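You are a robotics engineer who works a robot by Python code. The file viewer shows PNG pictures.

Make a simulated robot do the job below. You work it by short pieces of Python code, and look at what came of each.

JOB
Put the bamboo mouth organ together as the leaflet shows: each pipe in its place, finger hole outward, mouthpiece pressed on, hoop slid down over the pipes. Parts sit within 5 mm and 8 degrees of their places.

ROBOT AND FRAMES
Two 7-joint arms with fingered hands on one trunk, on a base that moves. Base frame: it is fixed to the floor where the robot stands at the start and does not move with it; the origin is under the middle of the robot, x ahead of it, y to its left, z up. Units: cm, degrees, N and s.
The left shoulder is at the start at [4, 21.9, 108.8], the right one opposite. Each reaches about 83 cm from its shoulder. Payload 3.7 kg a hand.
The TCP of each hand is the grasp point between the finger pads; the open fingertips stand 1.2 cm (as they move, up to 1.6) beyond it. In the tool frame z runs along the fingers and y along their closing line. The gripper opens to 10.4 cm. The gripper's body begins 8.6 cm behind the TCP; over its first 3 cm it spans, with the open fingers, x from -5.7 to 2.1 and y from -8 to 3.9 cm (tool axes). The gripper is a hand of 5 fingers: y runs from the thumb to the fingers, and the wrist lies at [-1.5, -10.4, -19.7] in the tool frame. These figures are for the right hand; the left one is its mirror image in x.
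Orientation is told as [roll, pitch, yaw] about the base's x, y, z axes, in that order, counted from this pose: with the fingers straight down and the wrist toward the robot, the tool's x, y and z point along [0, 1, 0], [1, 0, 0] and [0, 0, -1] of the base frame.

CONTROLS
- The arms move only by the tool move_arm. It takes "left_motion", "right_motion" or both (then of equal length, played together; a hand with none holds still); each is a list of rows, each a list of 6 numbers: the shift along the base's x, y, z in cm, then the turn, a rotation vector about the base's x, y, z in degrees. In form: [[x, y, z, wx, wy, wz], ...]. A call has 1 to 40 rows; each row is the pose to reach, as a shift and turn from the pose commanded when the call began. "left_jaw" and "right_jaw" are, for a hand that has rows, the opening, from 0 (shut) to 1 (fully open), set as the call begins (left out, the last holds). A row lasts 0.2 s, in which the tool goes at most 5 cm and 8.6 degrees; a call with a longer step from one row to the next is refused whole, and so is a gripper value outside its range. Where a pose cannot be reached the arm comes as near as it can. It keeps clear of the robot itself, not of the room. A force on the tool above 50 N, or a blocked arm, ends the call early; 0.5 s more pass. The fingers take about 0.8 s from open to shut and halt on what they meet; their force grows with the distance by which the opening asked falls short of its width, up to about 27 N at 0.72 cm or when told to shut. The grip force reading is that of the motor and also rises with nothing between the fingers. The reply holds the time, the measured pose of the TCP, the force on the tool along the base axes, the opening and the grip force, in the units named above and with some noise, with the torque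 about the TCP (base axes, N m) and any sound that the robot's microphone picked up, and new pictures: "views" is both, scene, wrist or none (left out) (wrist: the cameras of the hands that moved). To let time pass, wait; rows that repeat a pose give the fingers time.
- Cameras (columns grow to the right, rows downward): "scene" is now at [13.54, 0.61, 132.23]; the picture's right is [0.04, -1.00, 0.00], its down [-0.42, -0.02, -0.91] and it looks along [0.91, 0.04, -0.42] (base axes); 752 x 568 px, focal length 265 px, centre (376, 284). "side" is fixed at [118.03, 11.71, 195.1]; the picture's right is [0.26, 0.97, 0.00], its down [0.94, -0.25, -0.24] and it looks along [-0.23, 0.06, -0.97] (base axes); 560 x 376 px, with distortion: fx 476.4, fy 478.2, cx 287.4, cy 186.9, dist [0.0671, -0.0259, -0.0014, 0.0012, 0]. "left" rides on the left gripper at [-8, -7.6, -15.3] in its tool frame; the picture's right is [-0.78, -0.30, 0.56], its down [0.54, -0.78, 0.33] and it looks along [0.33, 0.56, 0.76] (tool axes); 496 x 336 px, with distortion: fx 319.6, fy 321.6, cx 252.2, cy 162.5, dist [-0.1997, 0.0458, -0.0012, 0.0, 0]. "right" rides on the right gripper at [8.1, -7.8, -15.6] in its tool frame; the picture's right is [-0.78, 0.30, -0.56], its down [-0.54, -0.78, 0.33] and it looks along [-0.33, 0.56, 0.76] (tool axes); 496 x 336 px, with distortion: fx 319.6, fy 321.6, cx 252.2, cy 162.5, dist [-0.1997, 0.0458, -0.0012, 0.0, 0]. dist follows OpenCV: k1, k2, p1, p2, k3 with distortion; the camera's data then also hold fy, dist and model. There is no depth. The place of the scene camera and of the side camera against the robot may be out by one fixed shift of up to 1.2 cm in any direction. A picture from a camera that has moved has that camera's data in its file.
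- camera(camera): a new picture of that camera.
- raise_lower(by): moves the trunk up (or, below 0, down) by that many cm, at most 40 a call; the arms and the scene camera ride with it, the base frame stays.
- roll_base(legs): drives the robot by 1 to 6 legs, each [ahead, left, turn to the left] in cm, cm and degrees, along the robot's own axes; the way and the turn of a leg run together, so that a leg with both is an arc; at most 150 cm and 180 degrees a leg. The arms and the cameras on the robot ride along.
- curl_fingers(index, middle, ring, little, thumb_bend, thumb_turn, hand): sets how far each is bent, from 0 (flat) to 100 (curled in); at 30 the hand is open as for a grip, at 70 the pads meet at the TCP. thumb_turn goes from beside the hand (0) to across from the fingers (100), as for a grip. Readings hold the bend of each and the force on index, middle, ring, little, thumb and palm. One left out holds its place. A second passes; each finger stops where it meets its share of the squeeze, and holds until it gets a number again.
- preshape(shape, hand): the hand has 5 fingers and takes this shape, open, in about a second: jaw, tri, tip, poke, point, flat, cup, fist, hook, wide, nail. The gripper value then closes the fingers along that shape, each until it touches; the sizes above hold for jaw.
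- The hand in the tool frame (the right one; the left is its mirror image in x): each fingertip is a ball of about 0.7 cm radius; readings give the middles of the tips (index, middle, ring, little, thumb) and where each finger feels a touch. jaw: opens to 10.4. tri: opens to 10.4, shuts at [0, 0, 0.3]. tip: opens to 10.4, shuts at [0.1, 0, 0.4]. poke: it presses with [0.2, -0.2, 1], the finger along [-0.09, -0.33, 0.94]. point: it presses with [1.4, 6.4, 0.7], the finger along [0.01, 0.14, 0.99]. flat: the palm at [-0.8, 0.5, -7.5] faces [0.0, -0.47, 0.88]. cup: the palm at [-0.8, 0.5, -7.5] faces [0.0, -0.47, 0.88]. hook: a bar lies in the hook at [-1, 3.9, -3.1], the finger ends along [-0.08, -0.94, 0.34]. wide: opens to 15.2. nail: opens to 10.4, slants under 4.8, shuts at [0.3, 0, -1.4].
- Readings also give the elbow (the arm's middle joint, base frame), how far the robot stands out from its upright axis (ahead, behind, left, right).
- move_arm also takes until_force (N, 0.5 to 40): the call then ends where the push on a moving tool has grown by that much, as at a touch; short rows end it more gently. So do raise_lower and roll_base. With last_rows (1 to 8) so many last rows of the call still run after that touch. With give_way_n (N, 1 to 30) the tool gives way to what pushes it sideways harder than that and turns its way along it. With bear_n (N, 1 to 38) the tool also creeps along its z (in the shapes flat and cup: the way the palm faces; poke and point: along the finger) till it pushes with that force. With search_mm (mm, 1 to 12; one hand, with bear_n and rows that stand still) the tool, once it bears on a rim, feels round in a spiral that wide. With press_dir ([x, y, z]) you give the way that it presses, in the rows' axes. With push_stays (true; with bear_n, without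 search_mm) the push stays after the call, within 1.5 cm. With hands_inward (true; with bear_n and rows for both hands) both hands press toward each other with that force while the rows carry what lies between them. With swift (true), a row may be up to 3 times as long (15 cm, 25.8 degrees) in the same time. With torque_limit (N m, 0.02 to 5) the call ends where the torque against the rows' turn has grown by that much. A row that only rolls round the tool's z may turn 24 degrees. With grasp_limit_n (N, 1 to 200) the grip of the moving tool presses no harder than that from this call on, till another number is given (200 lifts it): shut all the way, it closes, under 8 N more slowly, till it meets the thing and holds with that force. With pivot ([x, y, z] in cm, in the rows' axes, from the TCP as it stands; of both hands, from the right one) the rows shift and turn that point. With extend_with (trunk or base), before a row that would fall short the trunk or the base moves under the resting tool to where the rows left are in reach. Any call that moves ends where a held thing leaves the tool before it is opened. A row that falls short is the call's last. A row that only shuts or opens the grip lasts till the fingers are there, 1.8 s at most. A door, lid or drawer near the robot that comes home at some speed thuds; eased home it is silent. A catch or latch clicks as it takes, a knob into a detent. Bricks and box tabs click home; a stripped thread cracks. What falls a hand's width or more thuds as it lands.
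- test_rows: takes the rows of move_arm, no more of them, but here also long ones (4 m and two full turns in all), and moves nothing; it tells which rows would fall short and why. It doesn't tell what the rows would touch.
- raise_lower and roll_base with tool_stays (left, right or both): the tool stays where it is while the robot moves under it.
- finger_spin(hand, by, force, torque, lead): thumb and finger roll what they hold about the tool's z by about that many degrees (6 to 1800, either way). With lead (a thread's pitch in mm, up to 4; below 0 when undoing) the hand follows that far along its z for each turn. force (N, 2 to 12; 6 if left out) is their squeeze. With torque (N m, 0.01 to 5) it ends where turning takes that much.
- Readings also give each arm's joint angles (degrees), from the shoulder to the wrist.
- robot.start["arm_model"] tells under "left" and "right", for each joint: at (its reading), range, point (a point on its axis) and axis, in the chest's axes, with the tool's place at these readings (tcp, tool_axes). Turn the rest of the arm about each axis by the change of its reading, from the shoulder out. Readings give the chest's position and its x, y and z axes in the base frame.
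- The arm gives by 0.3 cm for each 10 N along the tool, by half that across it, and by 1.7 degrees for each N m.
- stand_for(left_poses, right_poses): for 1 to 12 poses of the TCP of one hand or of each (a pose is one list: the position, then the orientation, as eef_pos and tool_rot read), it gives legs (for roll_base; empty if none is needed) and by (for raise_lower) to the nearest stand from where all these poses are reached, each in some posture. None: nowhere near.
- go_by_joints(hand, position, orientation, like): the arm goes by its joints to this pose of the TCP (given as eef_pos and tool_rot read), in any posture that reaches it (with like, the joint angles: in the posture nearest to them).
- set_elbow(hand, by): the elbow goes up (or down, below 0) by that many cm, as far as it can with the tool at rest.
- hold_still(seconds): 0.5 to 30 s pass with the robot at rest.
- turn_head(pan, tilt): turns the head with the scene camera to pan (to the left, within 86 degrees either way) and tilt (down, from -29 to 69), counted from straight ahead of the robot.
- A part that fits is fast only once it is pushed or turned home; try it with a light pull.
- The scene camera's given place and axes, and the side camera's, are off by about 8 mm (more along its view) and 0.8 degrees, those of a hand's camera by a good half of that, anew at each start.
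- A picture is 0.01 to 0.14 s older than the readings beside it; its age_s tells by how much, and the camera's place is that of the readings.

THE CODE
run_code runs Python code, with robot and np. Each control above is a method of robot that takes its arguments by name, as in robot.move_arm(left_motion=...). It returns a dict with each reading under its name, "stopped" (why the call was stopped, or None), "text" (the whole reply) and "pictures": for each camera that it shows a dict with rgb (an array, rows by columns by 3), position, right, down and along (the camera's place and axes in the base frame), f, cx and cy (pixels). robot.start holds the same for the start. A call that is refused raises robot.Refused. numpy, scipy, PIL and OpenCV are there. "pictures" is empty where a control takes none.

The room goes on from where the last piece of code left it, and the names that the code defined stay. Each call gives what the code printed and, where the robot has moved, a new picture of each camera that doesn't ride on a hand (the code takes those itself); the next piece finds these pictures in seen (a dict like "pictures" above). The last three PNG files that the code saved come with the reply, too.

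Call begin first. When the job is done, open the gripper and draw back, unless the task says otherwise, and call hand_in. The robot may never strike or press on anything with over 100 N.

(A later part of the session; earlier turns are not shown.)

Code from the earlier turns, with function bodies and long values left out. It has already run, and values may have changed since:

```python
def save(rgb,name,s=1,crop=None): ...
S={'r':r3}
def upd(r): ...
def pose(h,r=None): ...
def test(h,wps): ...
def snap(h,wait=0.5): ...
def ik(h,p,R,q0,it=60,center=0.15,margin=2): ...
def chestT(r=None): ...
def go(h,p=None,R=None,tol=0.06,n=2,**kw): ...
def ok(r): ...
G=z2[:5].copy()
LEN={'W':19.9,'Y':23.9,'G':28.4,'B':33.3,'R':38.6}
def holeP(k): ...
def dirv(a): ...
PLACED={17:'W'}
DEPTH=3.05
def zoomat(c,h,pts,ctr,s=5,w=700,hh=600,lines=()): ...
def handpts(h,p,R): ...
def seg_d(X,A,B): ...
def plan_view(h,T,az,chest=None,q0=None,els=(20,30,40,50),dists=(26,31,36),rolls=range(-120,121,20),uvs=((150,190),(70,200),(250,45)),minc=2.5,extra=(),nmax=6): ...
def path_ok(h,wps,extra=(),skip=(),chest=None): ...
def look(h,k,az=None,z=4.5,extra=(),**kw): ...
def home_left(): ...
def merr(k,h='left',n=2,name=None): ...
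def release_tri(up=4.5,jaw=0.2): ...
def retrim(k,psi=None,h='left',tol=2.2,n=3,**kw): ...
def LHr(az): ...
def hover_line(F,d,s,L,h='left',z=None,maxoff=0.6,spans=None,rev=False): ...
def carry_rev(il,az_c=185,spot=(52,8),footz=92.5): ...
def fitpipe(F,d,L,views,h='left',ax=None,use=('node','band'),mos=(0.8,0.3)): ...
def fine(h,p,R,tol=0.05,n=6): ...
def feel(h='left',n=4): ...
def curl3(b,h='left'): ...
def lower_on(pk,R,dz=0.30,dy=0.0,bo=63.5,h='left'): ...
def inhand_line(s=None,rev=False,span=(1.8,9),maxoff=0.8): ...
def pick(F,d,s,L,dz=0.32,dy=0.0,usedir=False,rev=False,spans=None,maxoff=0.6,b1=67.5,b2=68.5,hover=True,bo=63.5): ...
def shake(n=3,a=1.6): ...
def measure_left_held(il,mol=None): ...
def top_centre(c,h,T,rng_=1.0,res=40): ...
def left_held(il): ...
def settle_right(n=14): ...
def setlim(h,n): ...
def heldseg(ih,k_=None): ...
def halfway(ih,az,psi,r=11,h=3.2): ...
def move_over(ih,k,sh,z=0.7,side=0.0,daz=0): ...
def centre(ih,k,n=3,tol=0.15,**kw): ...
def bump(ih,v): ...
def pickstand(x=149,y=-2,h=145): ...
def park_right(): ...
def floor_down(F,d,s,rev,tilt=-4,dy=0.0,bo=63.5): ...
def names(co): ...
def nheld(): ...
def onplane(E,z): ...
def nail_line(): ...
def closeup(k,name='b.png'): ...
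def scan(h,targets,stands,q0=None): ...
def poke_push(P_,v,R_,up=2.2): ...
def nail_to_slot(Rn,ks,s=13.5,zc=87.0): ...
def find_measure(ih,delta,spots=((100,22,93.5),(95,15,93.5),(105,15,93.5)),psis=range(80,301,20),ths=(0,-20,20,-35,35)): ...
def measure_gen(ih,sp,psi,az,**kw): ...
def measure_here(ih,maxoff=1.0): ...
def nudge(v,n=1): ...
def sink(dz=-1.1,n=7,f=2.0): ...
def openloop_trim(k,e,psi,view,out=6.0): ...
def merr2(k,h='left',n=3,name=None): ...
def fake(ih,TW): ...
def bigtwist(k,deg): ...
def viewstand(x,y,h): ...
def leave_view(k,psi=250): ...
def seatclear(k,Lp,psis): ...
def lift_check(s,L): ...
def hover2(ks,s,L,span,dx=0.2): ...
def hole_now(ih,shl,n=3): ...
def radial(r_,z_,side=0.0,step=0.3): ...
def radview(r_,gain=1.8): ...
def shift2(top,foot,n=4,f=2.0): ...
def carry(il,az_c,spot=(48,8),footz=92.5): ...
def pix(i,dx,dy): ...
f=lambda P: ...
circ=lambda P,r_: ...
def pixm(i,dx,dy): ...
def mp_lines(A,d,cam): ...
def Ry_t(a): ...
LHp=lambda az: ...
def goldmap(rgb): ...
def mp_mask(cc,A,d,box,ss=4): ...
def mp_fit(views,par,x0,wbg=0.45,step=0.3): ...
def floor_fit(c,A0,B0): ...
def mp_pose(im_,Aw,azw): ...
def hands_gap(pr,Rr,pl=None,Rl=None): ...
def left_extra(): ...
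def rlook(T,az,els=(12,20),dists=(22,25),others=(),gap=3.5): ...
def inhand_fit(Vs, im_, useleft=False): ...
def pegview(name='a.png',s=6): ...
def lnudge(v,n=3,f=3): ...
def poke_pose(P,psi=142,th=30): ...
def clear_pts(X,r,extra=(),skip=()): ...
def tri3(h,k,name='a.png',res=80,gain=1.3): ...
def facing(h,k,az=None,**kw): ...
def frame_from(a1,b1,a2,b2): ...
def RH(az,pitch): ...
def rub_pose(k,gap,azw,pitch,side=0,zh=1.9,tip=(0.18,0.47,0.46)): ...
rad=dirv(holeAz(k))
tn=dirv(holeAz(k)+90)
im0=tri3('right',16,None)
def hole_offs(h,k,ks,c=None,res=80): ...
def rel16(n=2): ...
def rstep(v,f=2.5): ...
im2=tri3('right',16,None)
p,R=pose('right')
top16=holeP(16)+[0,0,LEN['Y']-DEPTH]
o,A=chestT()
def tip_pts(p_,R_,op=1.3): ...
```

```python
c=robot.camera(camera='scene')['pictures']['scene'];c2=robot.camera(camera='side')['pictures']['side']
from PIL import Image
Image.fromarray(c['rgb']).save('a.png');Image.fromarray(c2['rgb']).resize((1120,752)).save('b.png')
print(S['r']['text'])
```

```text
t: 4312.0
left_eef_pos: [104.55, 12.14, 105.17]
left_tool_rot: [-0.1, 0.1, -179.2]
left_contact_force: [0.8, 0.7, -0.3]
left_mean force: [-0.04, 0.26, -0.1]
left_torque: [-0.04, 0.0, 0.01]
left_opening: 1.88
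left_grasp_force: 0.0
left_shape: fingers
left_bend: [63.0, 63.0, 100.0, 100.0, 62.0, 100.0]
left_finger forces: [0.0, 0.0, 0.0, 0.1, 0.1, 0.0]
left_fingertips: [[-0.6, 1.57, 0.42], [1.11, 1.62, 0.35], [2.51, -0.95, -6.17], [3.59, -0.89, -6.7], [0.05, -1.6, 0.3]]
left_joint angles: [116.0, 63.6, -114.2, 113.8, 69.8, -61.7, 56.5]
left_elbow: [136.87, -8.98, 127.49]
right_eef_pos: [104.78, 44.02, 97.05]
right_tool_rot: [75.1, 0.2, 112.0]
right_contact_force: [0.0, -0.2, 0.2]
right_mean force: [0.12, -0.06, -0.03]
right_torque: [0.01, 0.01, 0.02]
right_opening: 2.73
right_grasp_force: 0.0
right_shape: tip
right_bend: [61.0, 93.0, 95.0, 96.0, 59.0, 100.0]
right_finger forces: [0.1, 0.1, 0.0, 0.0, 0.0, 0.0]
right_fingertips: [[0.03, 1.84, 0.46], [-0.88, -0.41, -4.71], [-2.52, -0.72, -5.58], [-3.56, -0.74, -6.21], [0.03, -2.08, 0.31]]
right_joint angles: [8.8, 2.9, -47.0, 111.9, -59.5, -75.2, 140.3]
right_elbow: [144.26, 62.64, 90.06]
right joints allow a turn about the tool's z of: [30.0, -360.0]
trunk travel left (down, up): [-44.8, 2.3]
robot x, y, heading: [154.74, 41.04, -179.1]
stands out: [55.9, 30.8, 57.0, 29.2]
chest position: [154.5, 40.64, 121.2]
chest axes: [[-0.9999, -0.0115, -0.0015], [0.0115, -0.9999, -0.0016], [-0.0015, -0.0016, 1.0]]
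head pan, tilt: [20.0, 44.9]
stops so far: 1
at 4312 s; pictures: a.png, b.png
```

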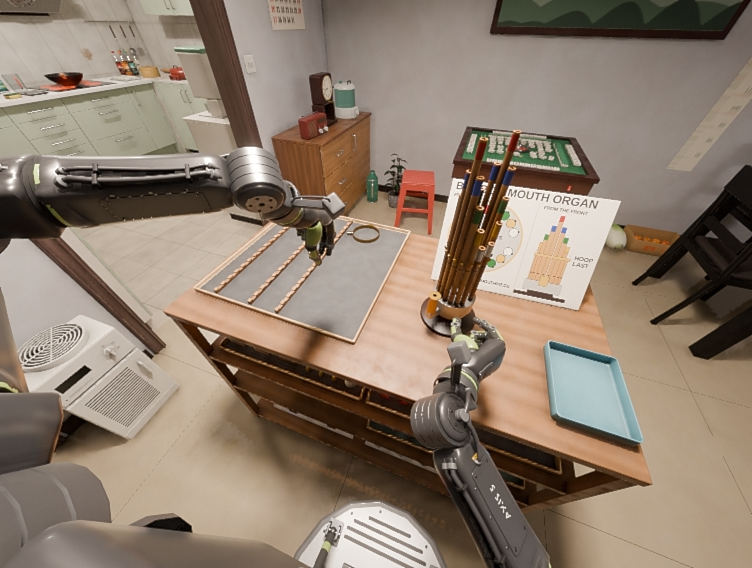

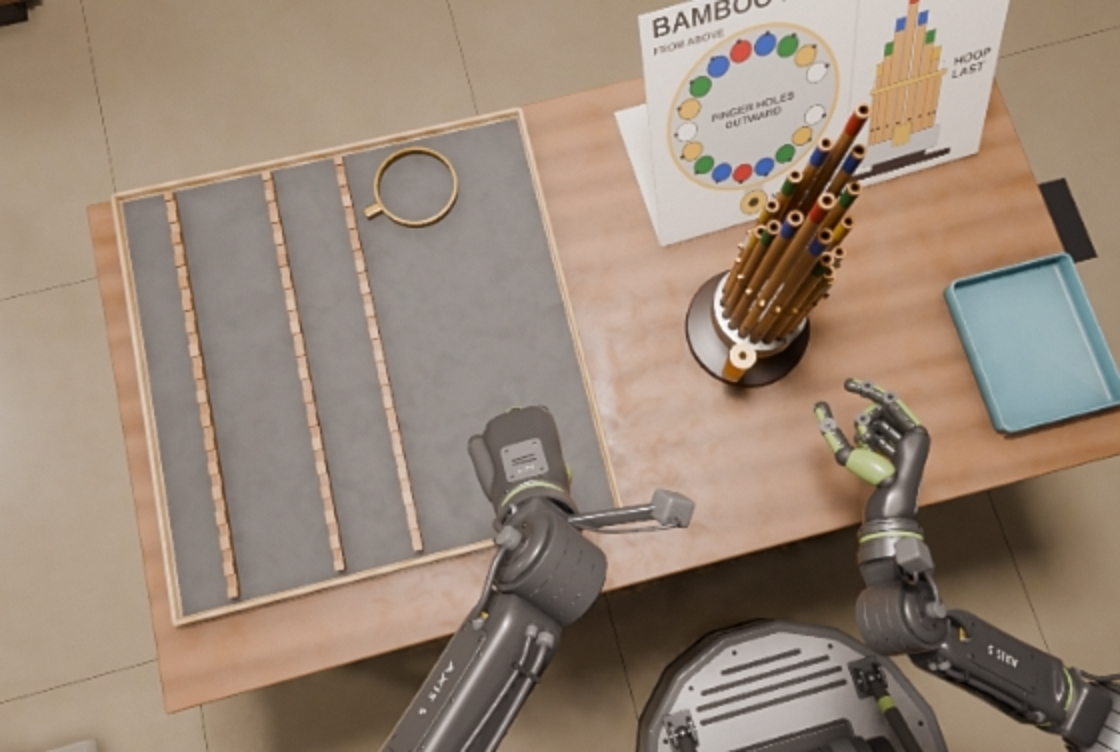

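```python
def pipe_clear(X,r,skip=()):
    out={}
    for j,c_ in PLACED.items():
        if j in skip: continue
        a=holeP(j);zt=G[2]-DEPTH+LEN[c_]
        dr=np.linalg.norm(X[:,:2]-a[:2],axis=1)-0.62;dz=X[:,2]-zt
        d=np.where(dz>0,np.hypot(np.clip(dr,0,None),dz),dr)-r
        out[j]=d.min()
    j=min(out,key=out.get);return round(out[j],2),j
def g16(az,pit,dz=-1.1):
    R_=RH(az,pit);return top16+[0,0,dz]-R_@[0.1,0,0.35],R_
for az in (84,76,68):
  for pit in (50,55,60):
    p_,R_=g16(az,pit);print(az,pit,pipe_clear(*tip_pts(p_,R_,1.3),skip=(16,)),pipe_clear(*tip_pts(p_,R_,0.62),skip=(16,)),[pipe_clear(*tip_pts(p_+d*np.array([0,0,1.]),R_,1.3)) for d in (1,2,3,5)],[pipe_clear(*tip_pts(p_+[0,0,2.5]+d*dirv(az-25),R_,1.3)) for d in (1,2,4,6)])
p_,R_=g16(82,53);pre=p_+[0,0,2.5]+7*dirv(55)
print(path_ok('right',[(pose('right')[0]+[2,3,8],RH(40,30)),(pre,R_)]))
print(test('right',[(pose('right')[0]+[2,3,8],RH(40,30)),(pre,R_),(p_+[0,0,2.5],R_),(p_,R_),g16(68,53)])['text'])
```

```text
84 50 (np.float64(0.4), 3) (np.float64(0.4), 3) [(np.float64(0.4), 3), (np.float64(0.55), 3), (np.float64(0.92), 15), (np.float64(0.92), 15)] [(np.float64(1.08), 16), (np.float64(1.28), 16), (np.float64(2.49), 16), (np.float64(4.2), 16)]
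84 55 (np.float64(0.41), 3) (np.float64(0.41), 3) [(np.float64(0.41), 3), (np.float64(0.64), 3), (np.float64(0.92), 15), (np.float64(0.92), 15)] [(np.float64(1.07), 16), (np.float64(1.27), 16), (np.float64(2.48), 16), (np.float64(4.19), 16)]
84 60 (np.float64(0.49), 3) (np.float64(0.45), 15) [(np.float64(0.49), 3), (np.float64(0.79), 3), (np.float64(0.92), 15), (np.float64(0.92), 15)] [(np.float64(1.06), 16), (np.float64(1.26), 16), (np.float64(2.48), 16), (np.float64(4.19), 16)]
76 50 (np.float64(0.57), 2) (np.float64(0.31), 15) [(np.float64(0.58), 16), (np.float64(0.75), 15), (np.float64(0.75), 15), (np.float64(0.75), 15)] [(np.float64(1.08), 16), (np.float64(1.28), 16), (np.float64(2.49), 16), (np.float64(4.2), 16)]
76 55 (np.float64(0.69), 2) (np.float64(0.31), 15) [(np.float64(0.58), 16), (np.float64(0.75), 15), (np.float64(0.75), 15), (np.float64(0.75), 15)] [(np.float64(1.07), 16), (np.float64(1.27), 16), (np.float64(2.48), 16), (np.float64(4.19), 16)]
76 60 (np.float64(0.67), 3) (np.float64(0.31), 15) [(np.float64(0.58), 16), (np.float64(0.75), 15), (np.float64(0.75), 15), (np.float64(0.75), 15)] [(np.float64(1.06), 16), (np.float64(1.26), 16), (np.float64(2.48), 16), (np.float64(4.19), 16)]
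68 50 (np.float64(0.47), 2) (np.float64(0.16), 15) [(np.float64(0.56), 15), (np.float64(0.56), 15), (np.float64(0.56), 15), (np.float64(0.56), 15)] [(np.float64(1.08), 16), (np.float64(1.28), 16), (np.float64(2.49), 16), (np.float64(4.2), 16)]
68 55 (np.float64(0.55), 2) (np.float64(0.16), 15) [(np.float64(0.57), 15), (np.float64(0.57), 15), (np.float64(0.57), 15), (np.float64(0.57), 15)] [(np.float64(1.07), 16), (np.float64(1.27), 16), (np.float64(2.48), 16), (np.float64(4.19), 16)]
68 60 (np.float64(0.57), 15) (np.float64(0.16), 15) [(np.float64(0.57), 15), (np.float64(0.57), 15), (np.float64(0.57), 15), (np.float64(0.57), 15)] [(np.float64(1.06), 16), (np.float64(1.26), 16), (np.float64(2.48), 16), (np.float64(4.19), 16)]
(np.float64(4.97898356131395), np.float64(9.555254312000187), np.float64(3.844733367224949e-06), array([ 54.92,  16.96, -20.93, 106.59,  40.33, -97.13,  61.29]))
every row is in reach
right fingertips at the last pose, as now bent (base frame): [[93.8, 42.2, 111.4], [97.3, 44.9, 114.9], [98.3, 46.5, 114.7], [98.8, 47.6, 114.5], [97.5, 40.8, 111.5]]
at 4312 s; pictures: scene, side
```

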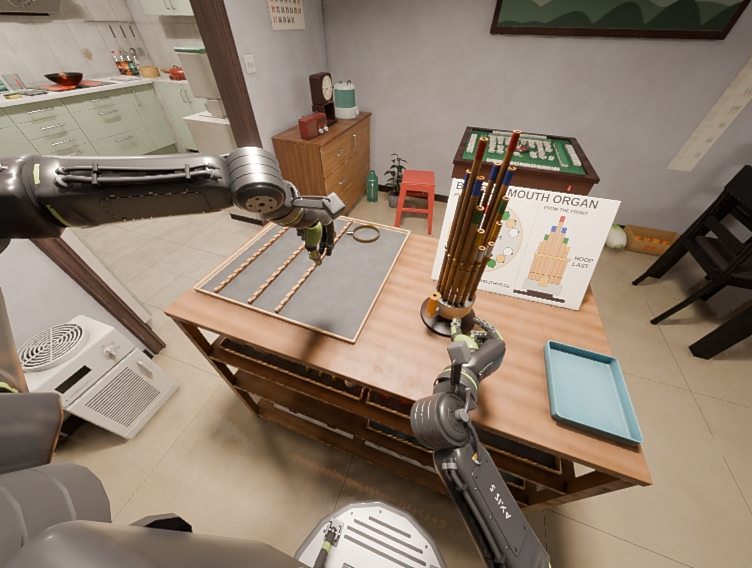

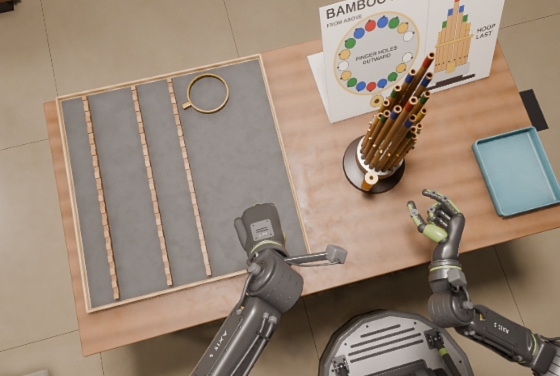

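```python
pit=57
p_,R_=g16(83,pit);pre=p_+[0,0,2.5]+7*dirv(55)
wps=[(pose('right')[0]+[2,3,8],RH(40,30)),(pre,R_)]
print(path_ok('right',wps));assert test('right',wps)['text'].startswith('every')
ok(go('right',pre,R_,via=wps[:1],tol=0.3))
print(S['r']['right_joint angles'],S['r']['right_elbow'])
def right_extra():
    pl,Rl=pose('right');Y,s_=handpts('right',pl,Rl);out=[]
    for y,r_ in zip(Y,s_):
        for v in np.eye(3): out.append((y-(r_-0.5)*v,y+(r_-0.5)*v))
    return out
for az in (300,330,350,0,10):
    xs=plan_view('left',holeP(16)+[0,0,7],az,extra=right_extra(),els=(10,20),dists=(24,),rolls=(20,40,60,80),uvs=((250,45),(150,190)),nmax=3)
    print(az,[(x['el'],x['roll'],x['uv'],round(x['mg']),round(x['c'],1)) for x in xs])
c=snap('right');save(c['rgb'],'a.png',2)
```

```text
(np.float64(4.948199400073243), np.float64(9.555254312000187), np.float64(3.7070295826599155e-06), array([ 57.21,  16.45, -22.54, 105.1 ,  39.73, -99.67,  59.37]))
[59.5, 21.2, -27.2, 106.1, 43.9, -96.7, 63.7] [123.56, 72.97, 107.13]
300 []
330 [(10, 40, (250, 45), 36, np.float64(3.2)), (10, 60, (250, 45), 33, np.float64(2.9)), (20, 40, (250, 45), 39, np.float64(3.2))]
350 [(10, 40, (250, 45), 28, np.float64(3.9)), (20, 40, (250, 45), 32, np.float64(4.4)), (10, 60, (250, 45), 29, np.float64(4.1))]
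0 [(20, 40, (250, 45), 32, np.float64(4.8)), (10, 40, (250, 45), 26, np.float64(4.2)), (10, 60, (250, 45), 21, np.float64(4.5))]
10 [(20, 40, (250, 45), 24, np.float64(5.3)), (20, 60, (250, 45), 22, np.float64(4.0)), (10, 60, (250, 45), 15, np.float64(5.0))]
at 4317 s; pictures: scene, side, a.png
```

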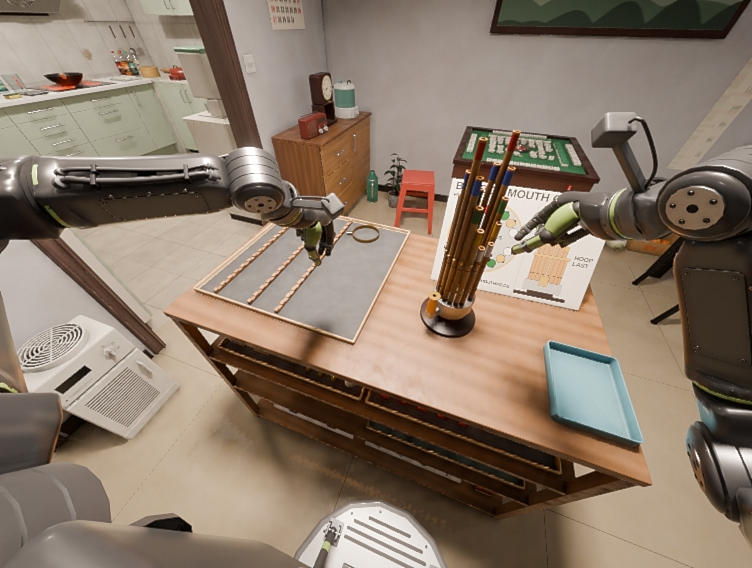

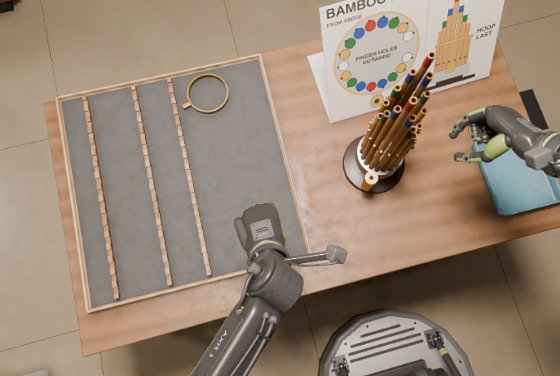

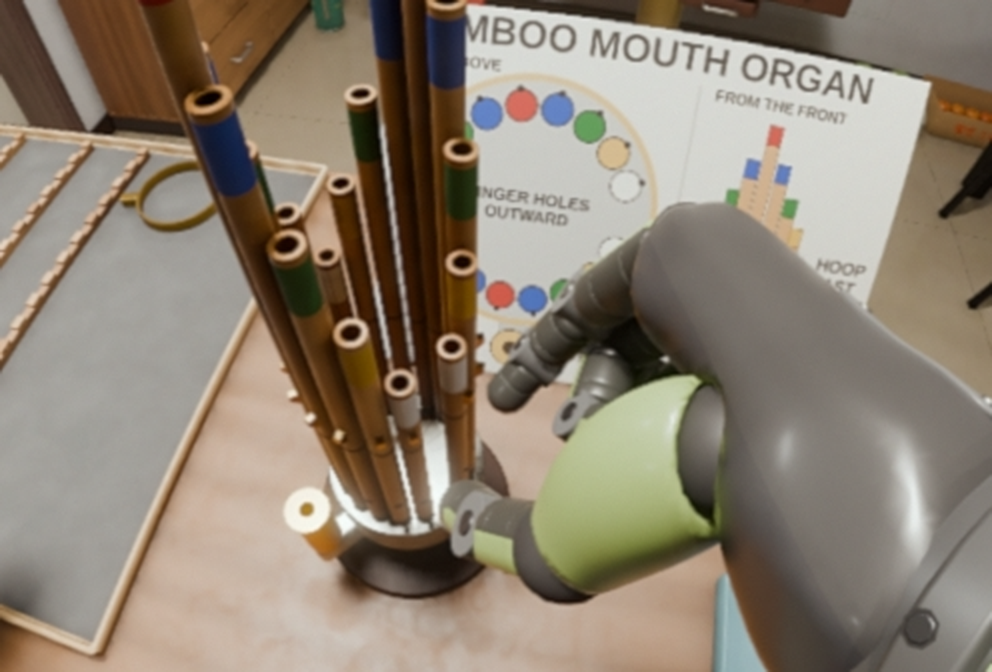

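```python
ex=right_extra()
look('left',16,330,z=7,extra=ex,els=(10,),dists=(24,),rolls=(40,),uvs=((250,45),))
look('left',16,358,z=7,extra=ex,els=(10,),dists=(24,),rolls=(40,),uvs=((250,45),))
print(hands_gap(*pose('right')),S['r']['left_elbow'])
im=tri3('left',16,'a.png');save(S['c']['rgb'],'b.png',2)
c=snap('right');tops=[holeP(j)*[1,1,0]+[0,0,G[2]-DEPTH+LEN[PLACED[j]]] for j in (15,16,17,1,2,3)]
save(zoomat(c,'right',tops,top16,s=5),'c.png')
```

```text
path clearance 3.2 margin 27
look left 16 330 10 24 (250, 45) 40 [95.1, 40.2, -117.5, 108.7, 8.4, -39.4, 53.7]
path clearance 3.5 margin 29
look left 16 358 10 24 (250, 45) 40 [90.0, 25.4, -111.4, 116.2, 16.8, -86.4, 66.7]
13.196559413985117 [121.62, 6.36, 121.02]
16 {15: -9.2, 16: 14.3, 17: 37.3}
at 4323 s; pictures: scene, side, a.png, b.png, c.png
```

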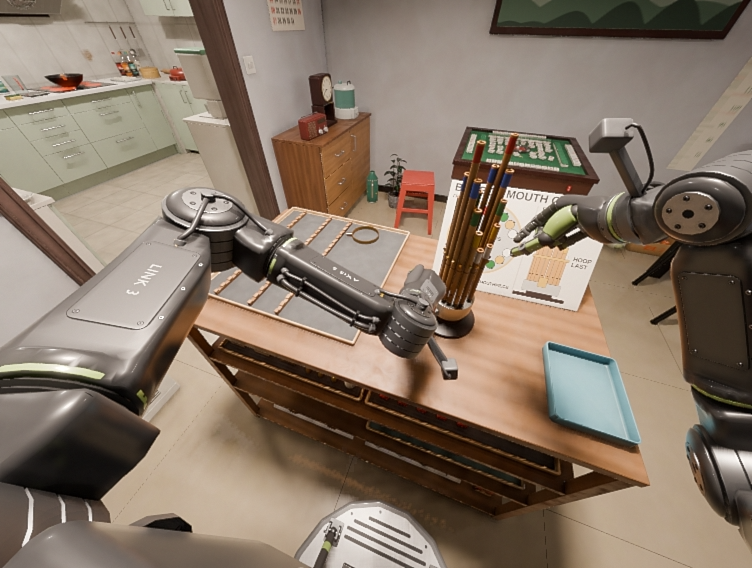

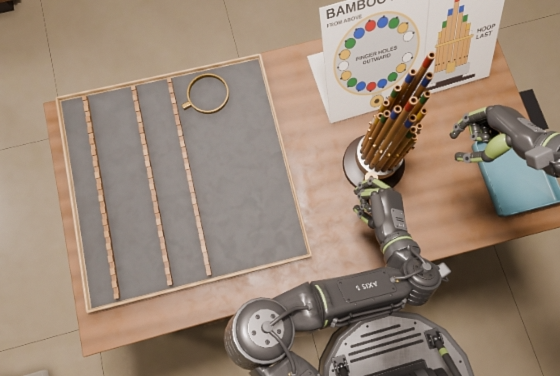

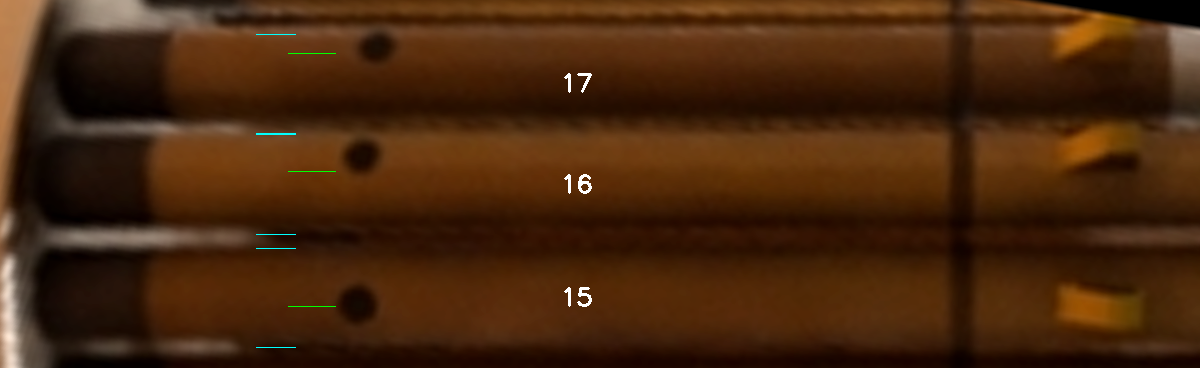

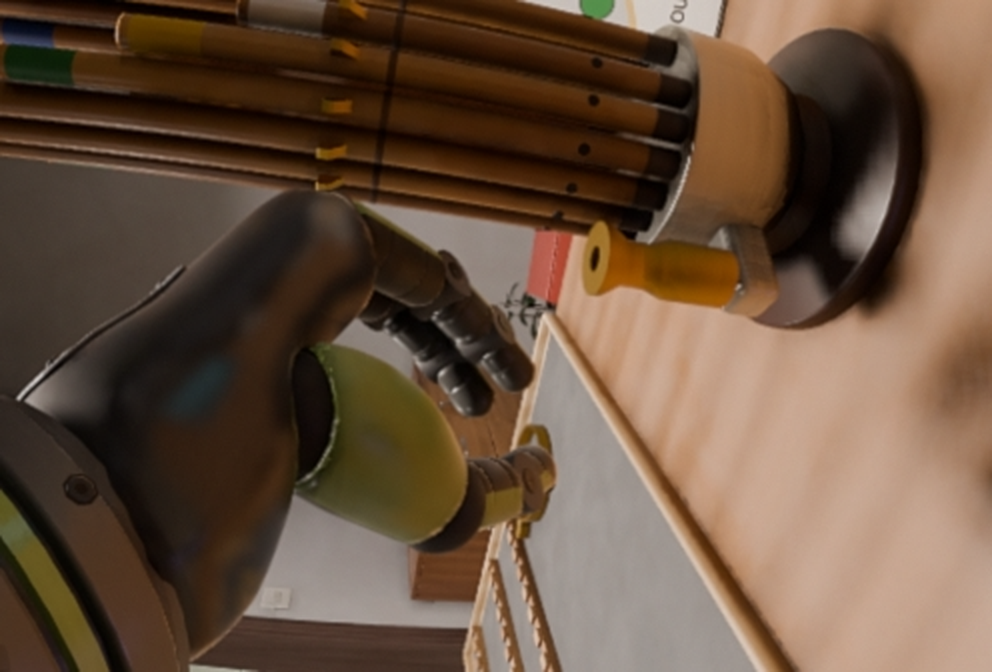

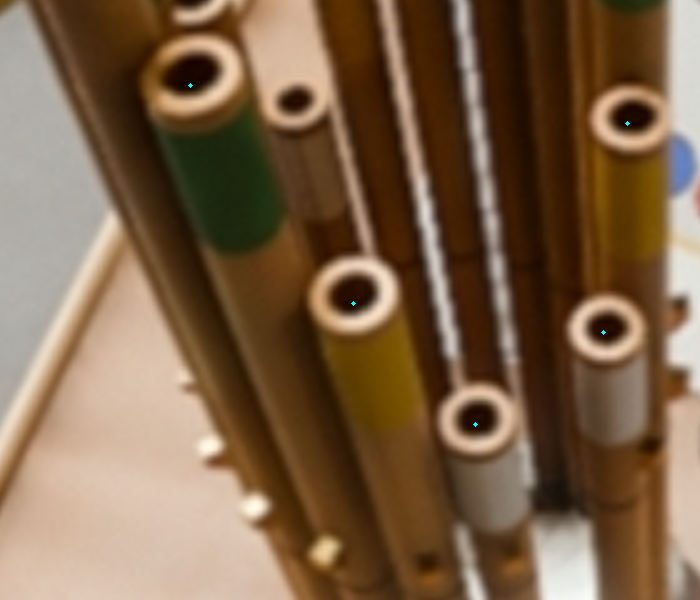

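```python
p_,R_=g16(83,pit)
print(hands_gap(p_,R_))
wps=[(p_+[0,0,2.5]+3*dirv(55),R_),(p_+[0,0,2.5],R_)]
assert test('right',wps)['text'].startswith('every')
r=go('right',*wps[1],via=wps[:1],step=0.8,until_force=2.5,tol=0.08)
print(r['stopped'],pose('right')[0]-p_,r['right_finger forces'])
def tipsW(h):
    p,R=pose(h);return p+np.array(S['r'][h+'_fingertips'])@R.T
def v16():
    c=snap('right');tw=tipsW('right')[[0,4]]
    a=zoomat(c,'right',tops+list(tw),top16,s=5)
    c=snap('left');b=zoomat(c,'left',tops+list(tw),top16,s=5)
    save(np.hstack([a,b]),'c.png');print(tw-top16)
v16()
```

```text
9.993382456311409
None [ 0.03 -0.02  2.65] [0.0, 0.0, 0.0, 0.0, 0.0, 0.1]
[[-1.8   0.21  1.43]
 [ 2.1  -0.19  1.56]]
at 4329 s; pictures: scene, side, c.png
```

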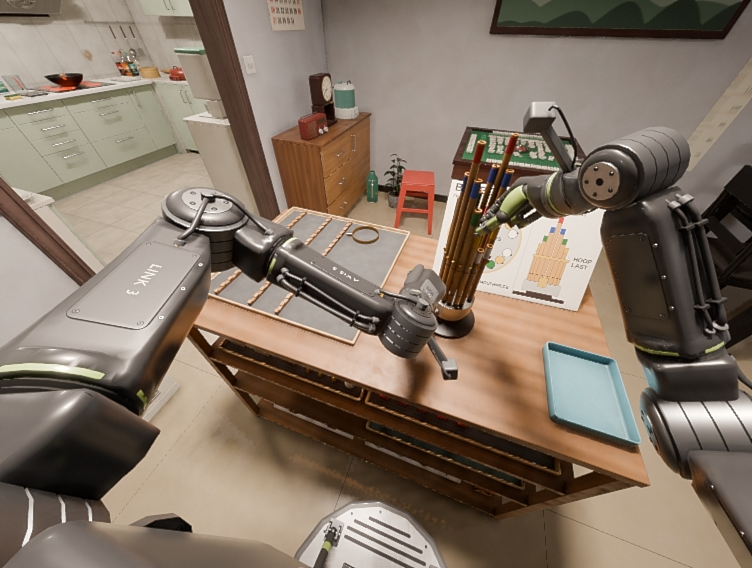

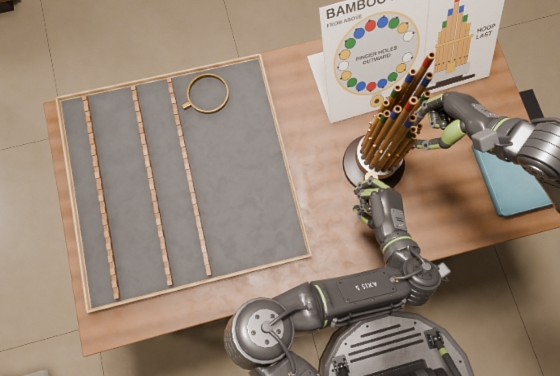

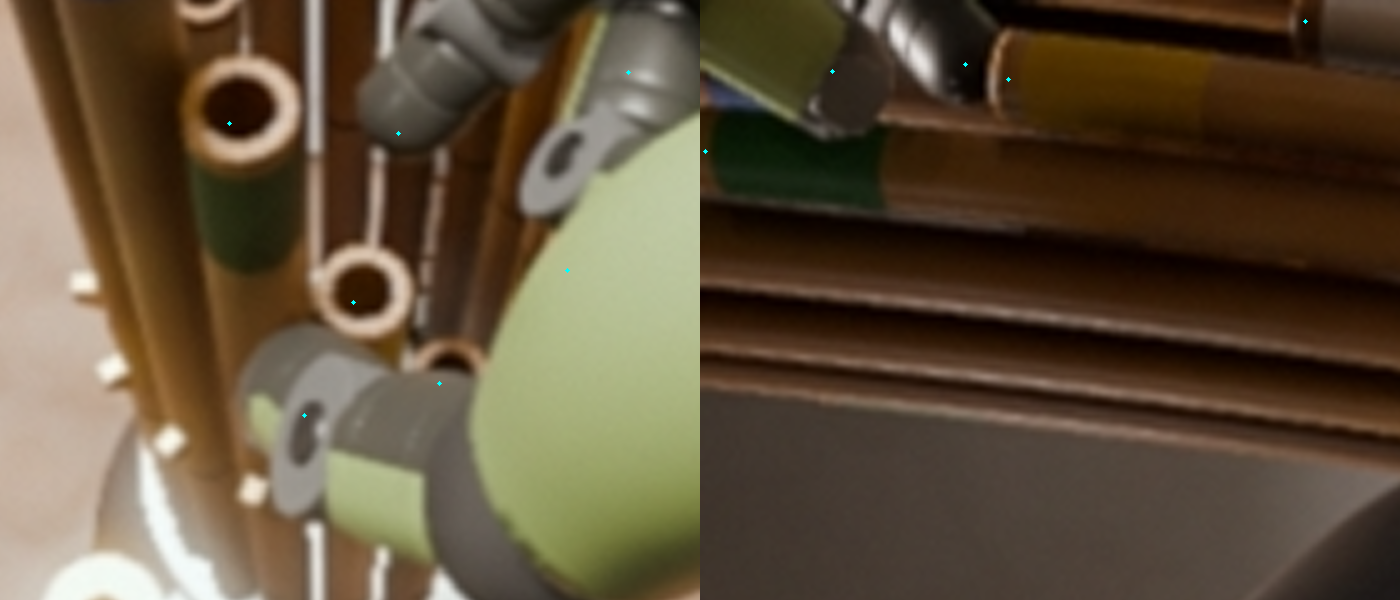

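```python
r=go('right',p_+[0,0.08,0],R_,step=0.4,until_force=2.0,tol=0.08)
print(r['stopped'],pose('right')[0]-p_,r['right_finger forces'])
v16()
im0=tri3('left',16,'a.png')
```

```text
None [0.09 0.05 0.09] [0.1, 0.1, 0.1, 0.1, 0.0, 0.0]
[[-1.74  0.3  -1.14]
 [ 2.16 -0.1  -1.  ]]
16 {15: -9.0, 16: 14.4, 17: 37.4}
at 4333 s; pictures: scene, side, c.png, a.png
```

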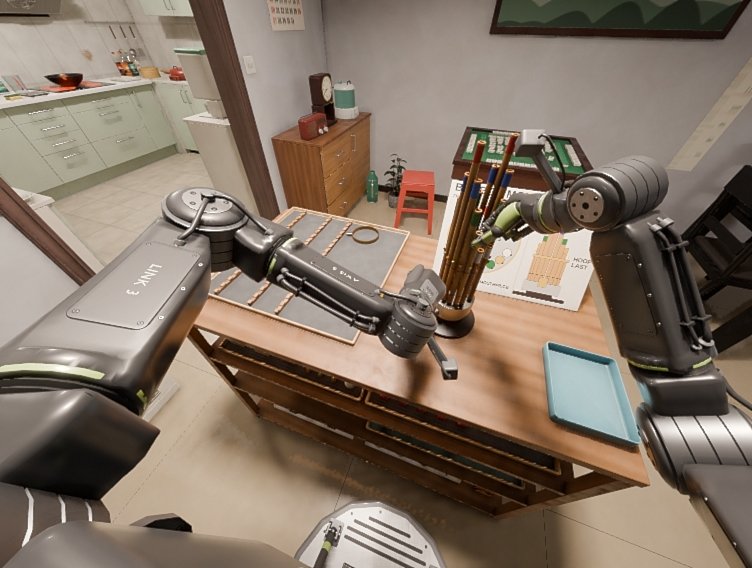

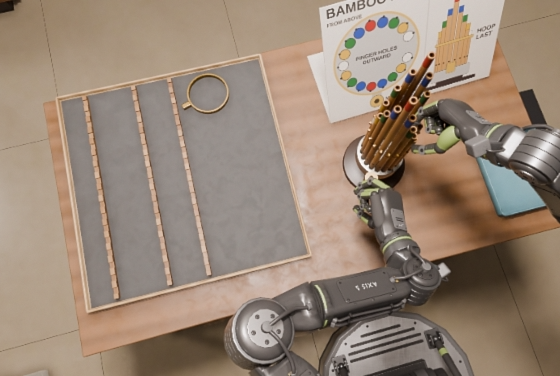

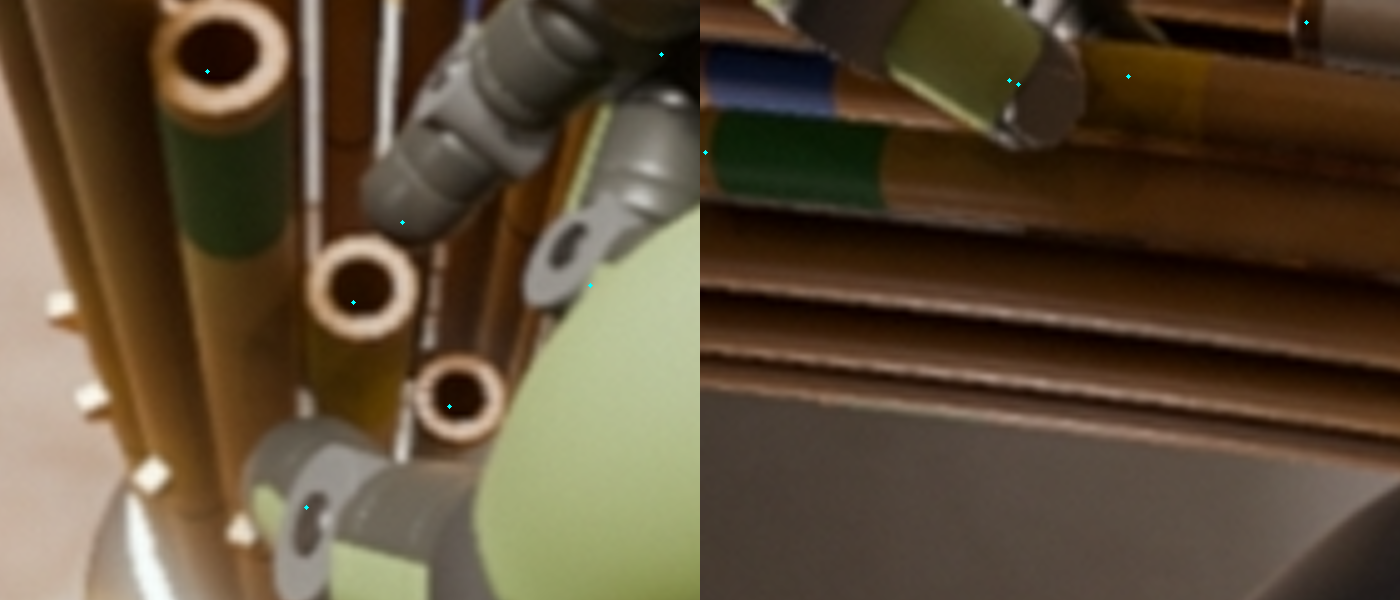

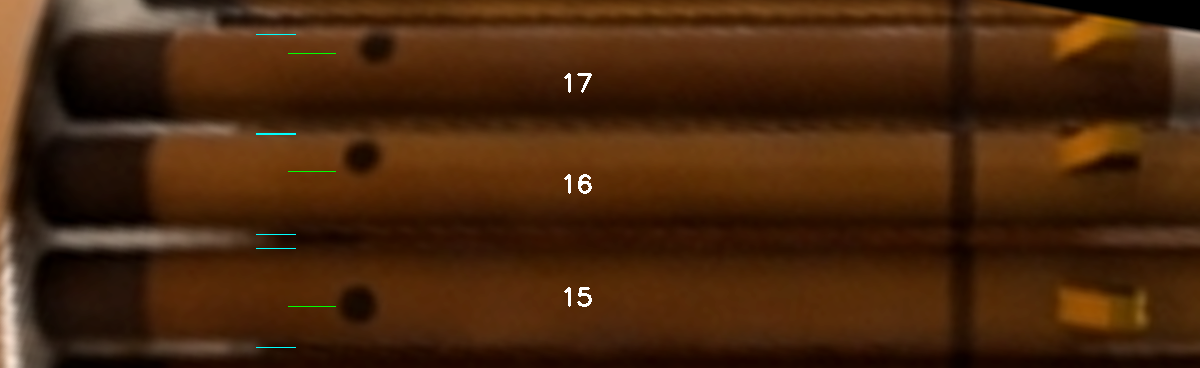

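```python
r=upd(robot.move_arm(right_motion=[[0,0,0,0,0,0]]*8,right_jaw=0.0,grasp_limit_n=3))
print(r['stopped'],r['right_opening'],r['right_finger forces'],r.get('right_touch'),r['right_fingertips'],r['right_mean force'])
v16()
im1=tri3('left',16,'a.png')
```

```text
None 0.69 [3.0, 0.0, 0.0, 0.0, 3.0, 0.0] [[0.11, 0.55, 0.37], None, None, None, [0.11, -0.75, 0.33]] [[0.04, 0.94, 0.36], [-0.88, -0.35, -5.17], [-2.51, -0.72, -6.02], [-3.72, -0.82, -6.57], [-0.07, -1.39, 0.3]] [-0.12, 0.13, 0.53]
[[-0.87  0.19 -1.04]
 [ 1.46  0.02 -1.04]]
16 {15: -9.0, 16: 14.4, 17: 37.4}
at 4337 s; pictures: scene, side, c.png, a.png
```

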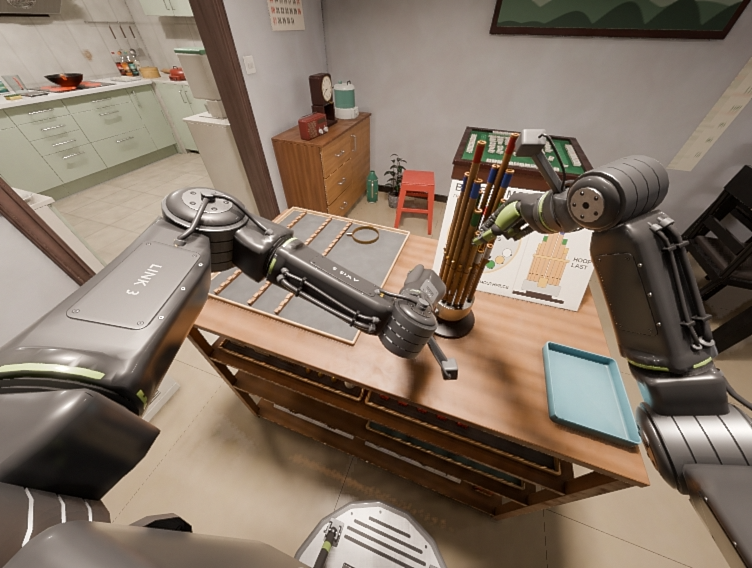

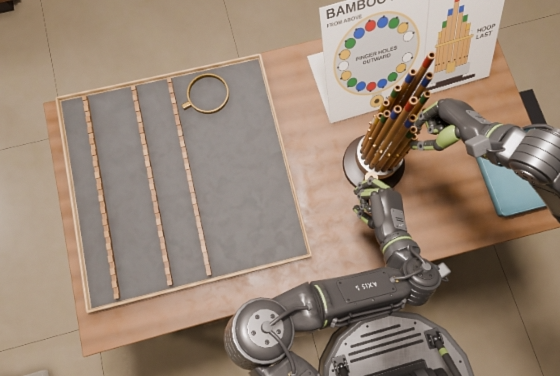

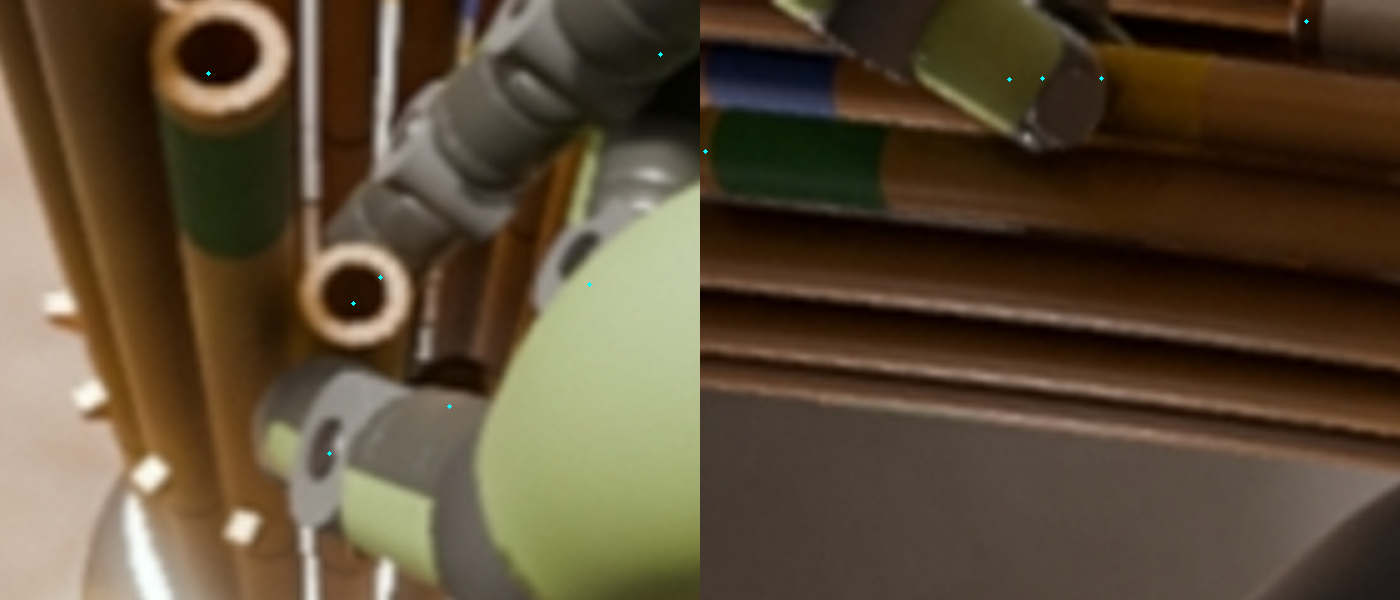

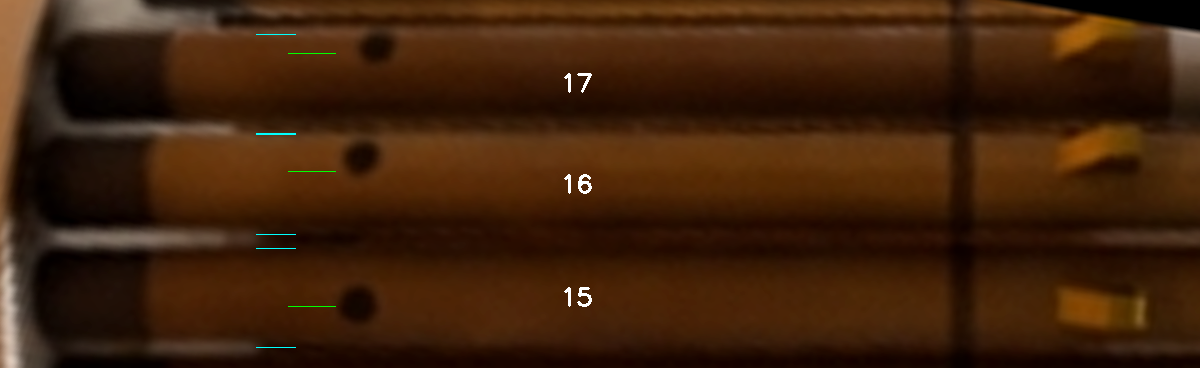

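```python
def tw16(deg):
    p,R=pose('right');pv=R@[0.08,-0.15,0.35];n=max(2,int(abs(deg)/2)+1)
    rows=[[0,0,0,0,0,float(deg*(i+1)/n)] for i in range(n)];rows+=[rows[-1]]*2
    r=upd(robot.move_arm(right_motion=rows,pivot=[float(x) for x in pv],until_force=3))
    print(r['stopped'],r['right_finger forces'],r.get('right_touch'),r['right_mean force'] if 'right_mean force' in r else None)
tw16(-8)
v16()
im2=tri3('left',16,'a.png')
```

```text
None [3.0, 0.0, 0.1, 0.0, 2.9, 0.0] [[0.07, 0.43, 0.49], None, None, None, [0.18, -0.7, 0.3]] [-0.15, 0.4, 1.11]
[[-1.22  0.16 -1.19]
 [ 1.21 -0.2  -1.12]]
16 {15: -9.0, 16: 14.4, 17: 37.4}
at 4340 s; pictures: scene, side, c.png, a.png
```

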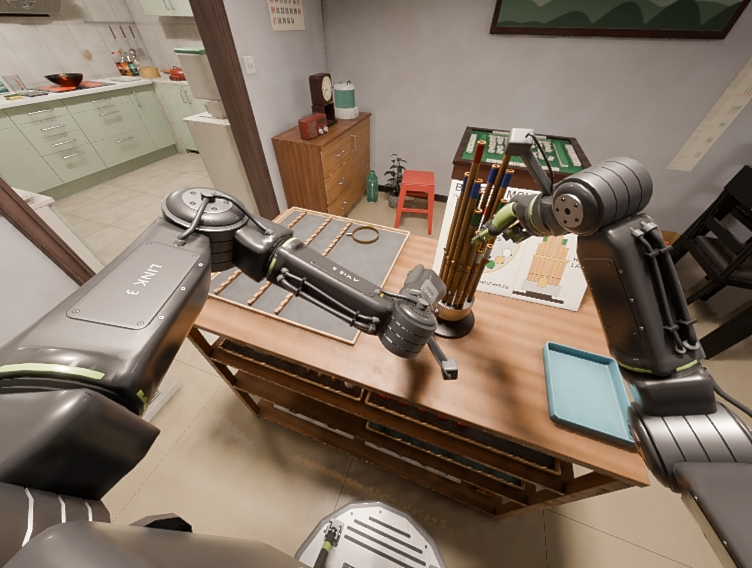

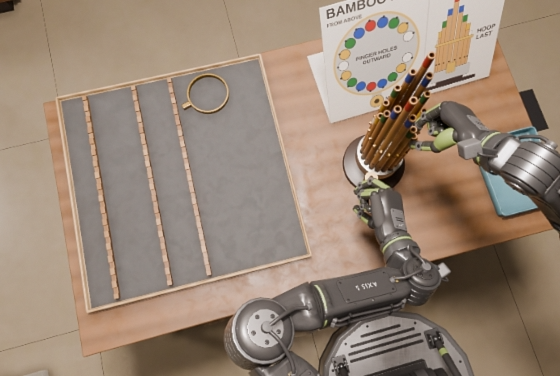

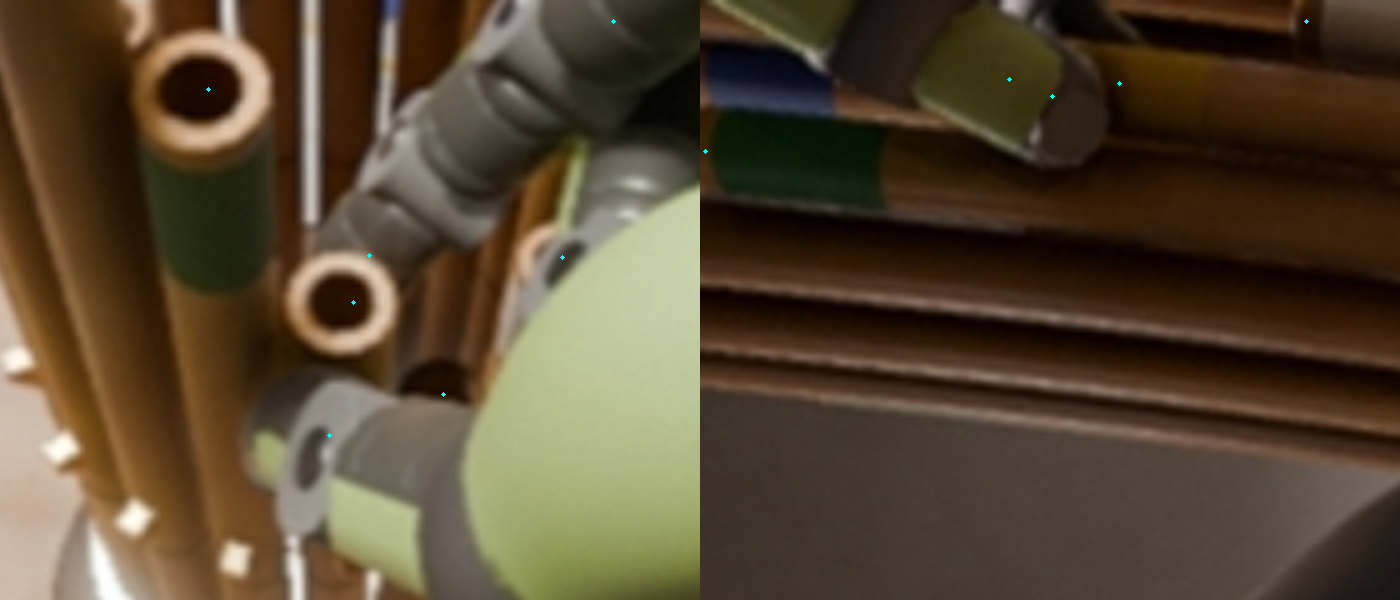

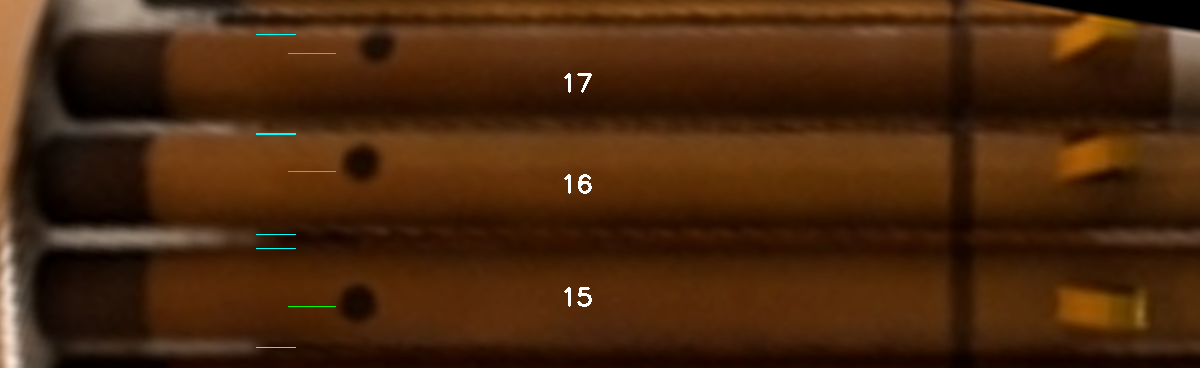

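```python
r=upd(robot.move_arm(right_motion=[[0,0,0,0,0,0]]*6,right_jaw=0.22))
print(r['stopped'],r['right_opening'],r['right_finger forces'])
im3=tri3('left',16,None)
r=go('right',p_+[-0.05,0.1,0.05],R_,step=0.4,astep=3,until_force=2.0,tol=0.08)
print(r['stopped'],pose('right')[0]-p_,r['right_finger forces'])
r=upd(robot.move_arm(right_motion=[[0,0,0,0,0,0]]*8,right_jaw=0.0,grasp_limit_n=3))
print(r['stopped'],r['right_opening'],r['right_finger forces'],r.get('right_touch'),r['right_fingertips'],r['right_mean force'])
v16()
im4=tri3('left',16,None);save(np.vstack([im3,im4]),'a.png')
```

```text
None 2.05 [0.0, 0.0, 0.0, 0.0, 0.0, 0.0]
16 {15: -9.0, 16: 14.4, 17: 37.4}
None [-0.07  0.04  0.08] [0.0, 0.0, 0.0, 0.1, 0.1, 0.0]
None 0.7 [3.2, 0.0, 0.0, 0.0, 3.3, 0.0] [[0.18, 0.46, 0.4], None, None, None, [-0.07, -0.86, 0.31]] [[0.11, 0.89, 0.46], [-0.85, -0.22, -5.23], [-2.47, -0.72, -6.13], [-3.72, -0.72, -6.66], [-0.01, -1.43, 0.31]] [0.08, 0.0, -0.01]
[[-0.96  0.1  -1.12]
 [ 1.37 -0.01 -1.06]]
16 {15: -9.0, 16: 14.4, 17: 37.4}
at 4349 s; pictures: scene, side, c.png, a.png
```

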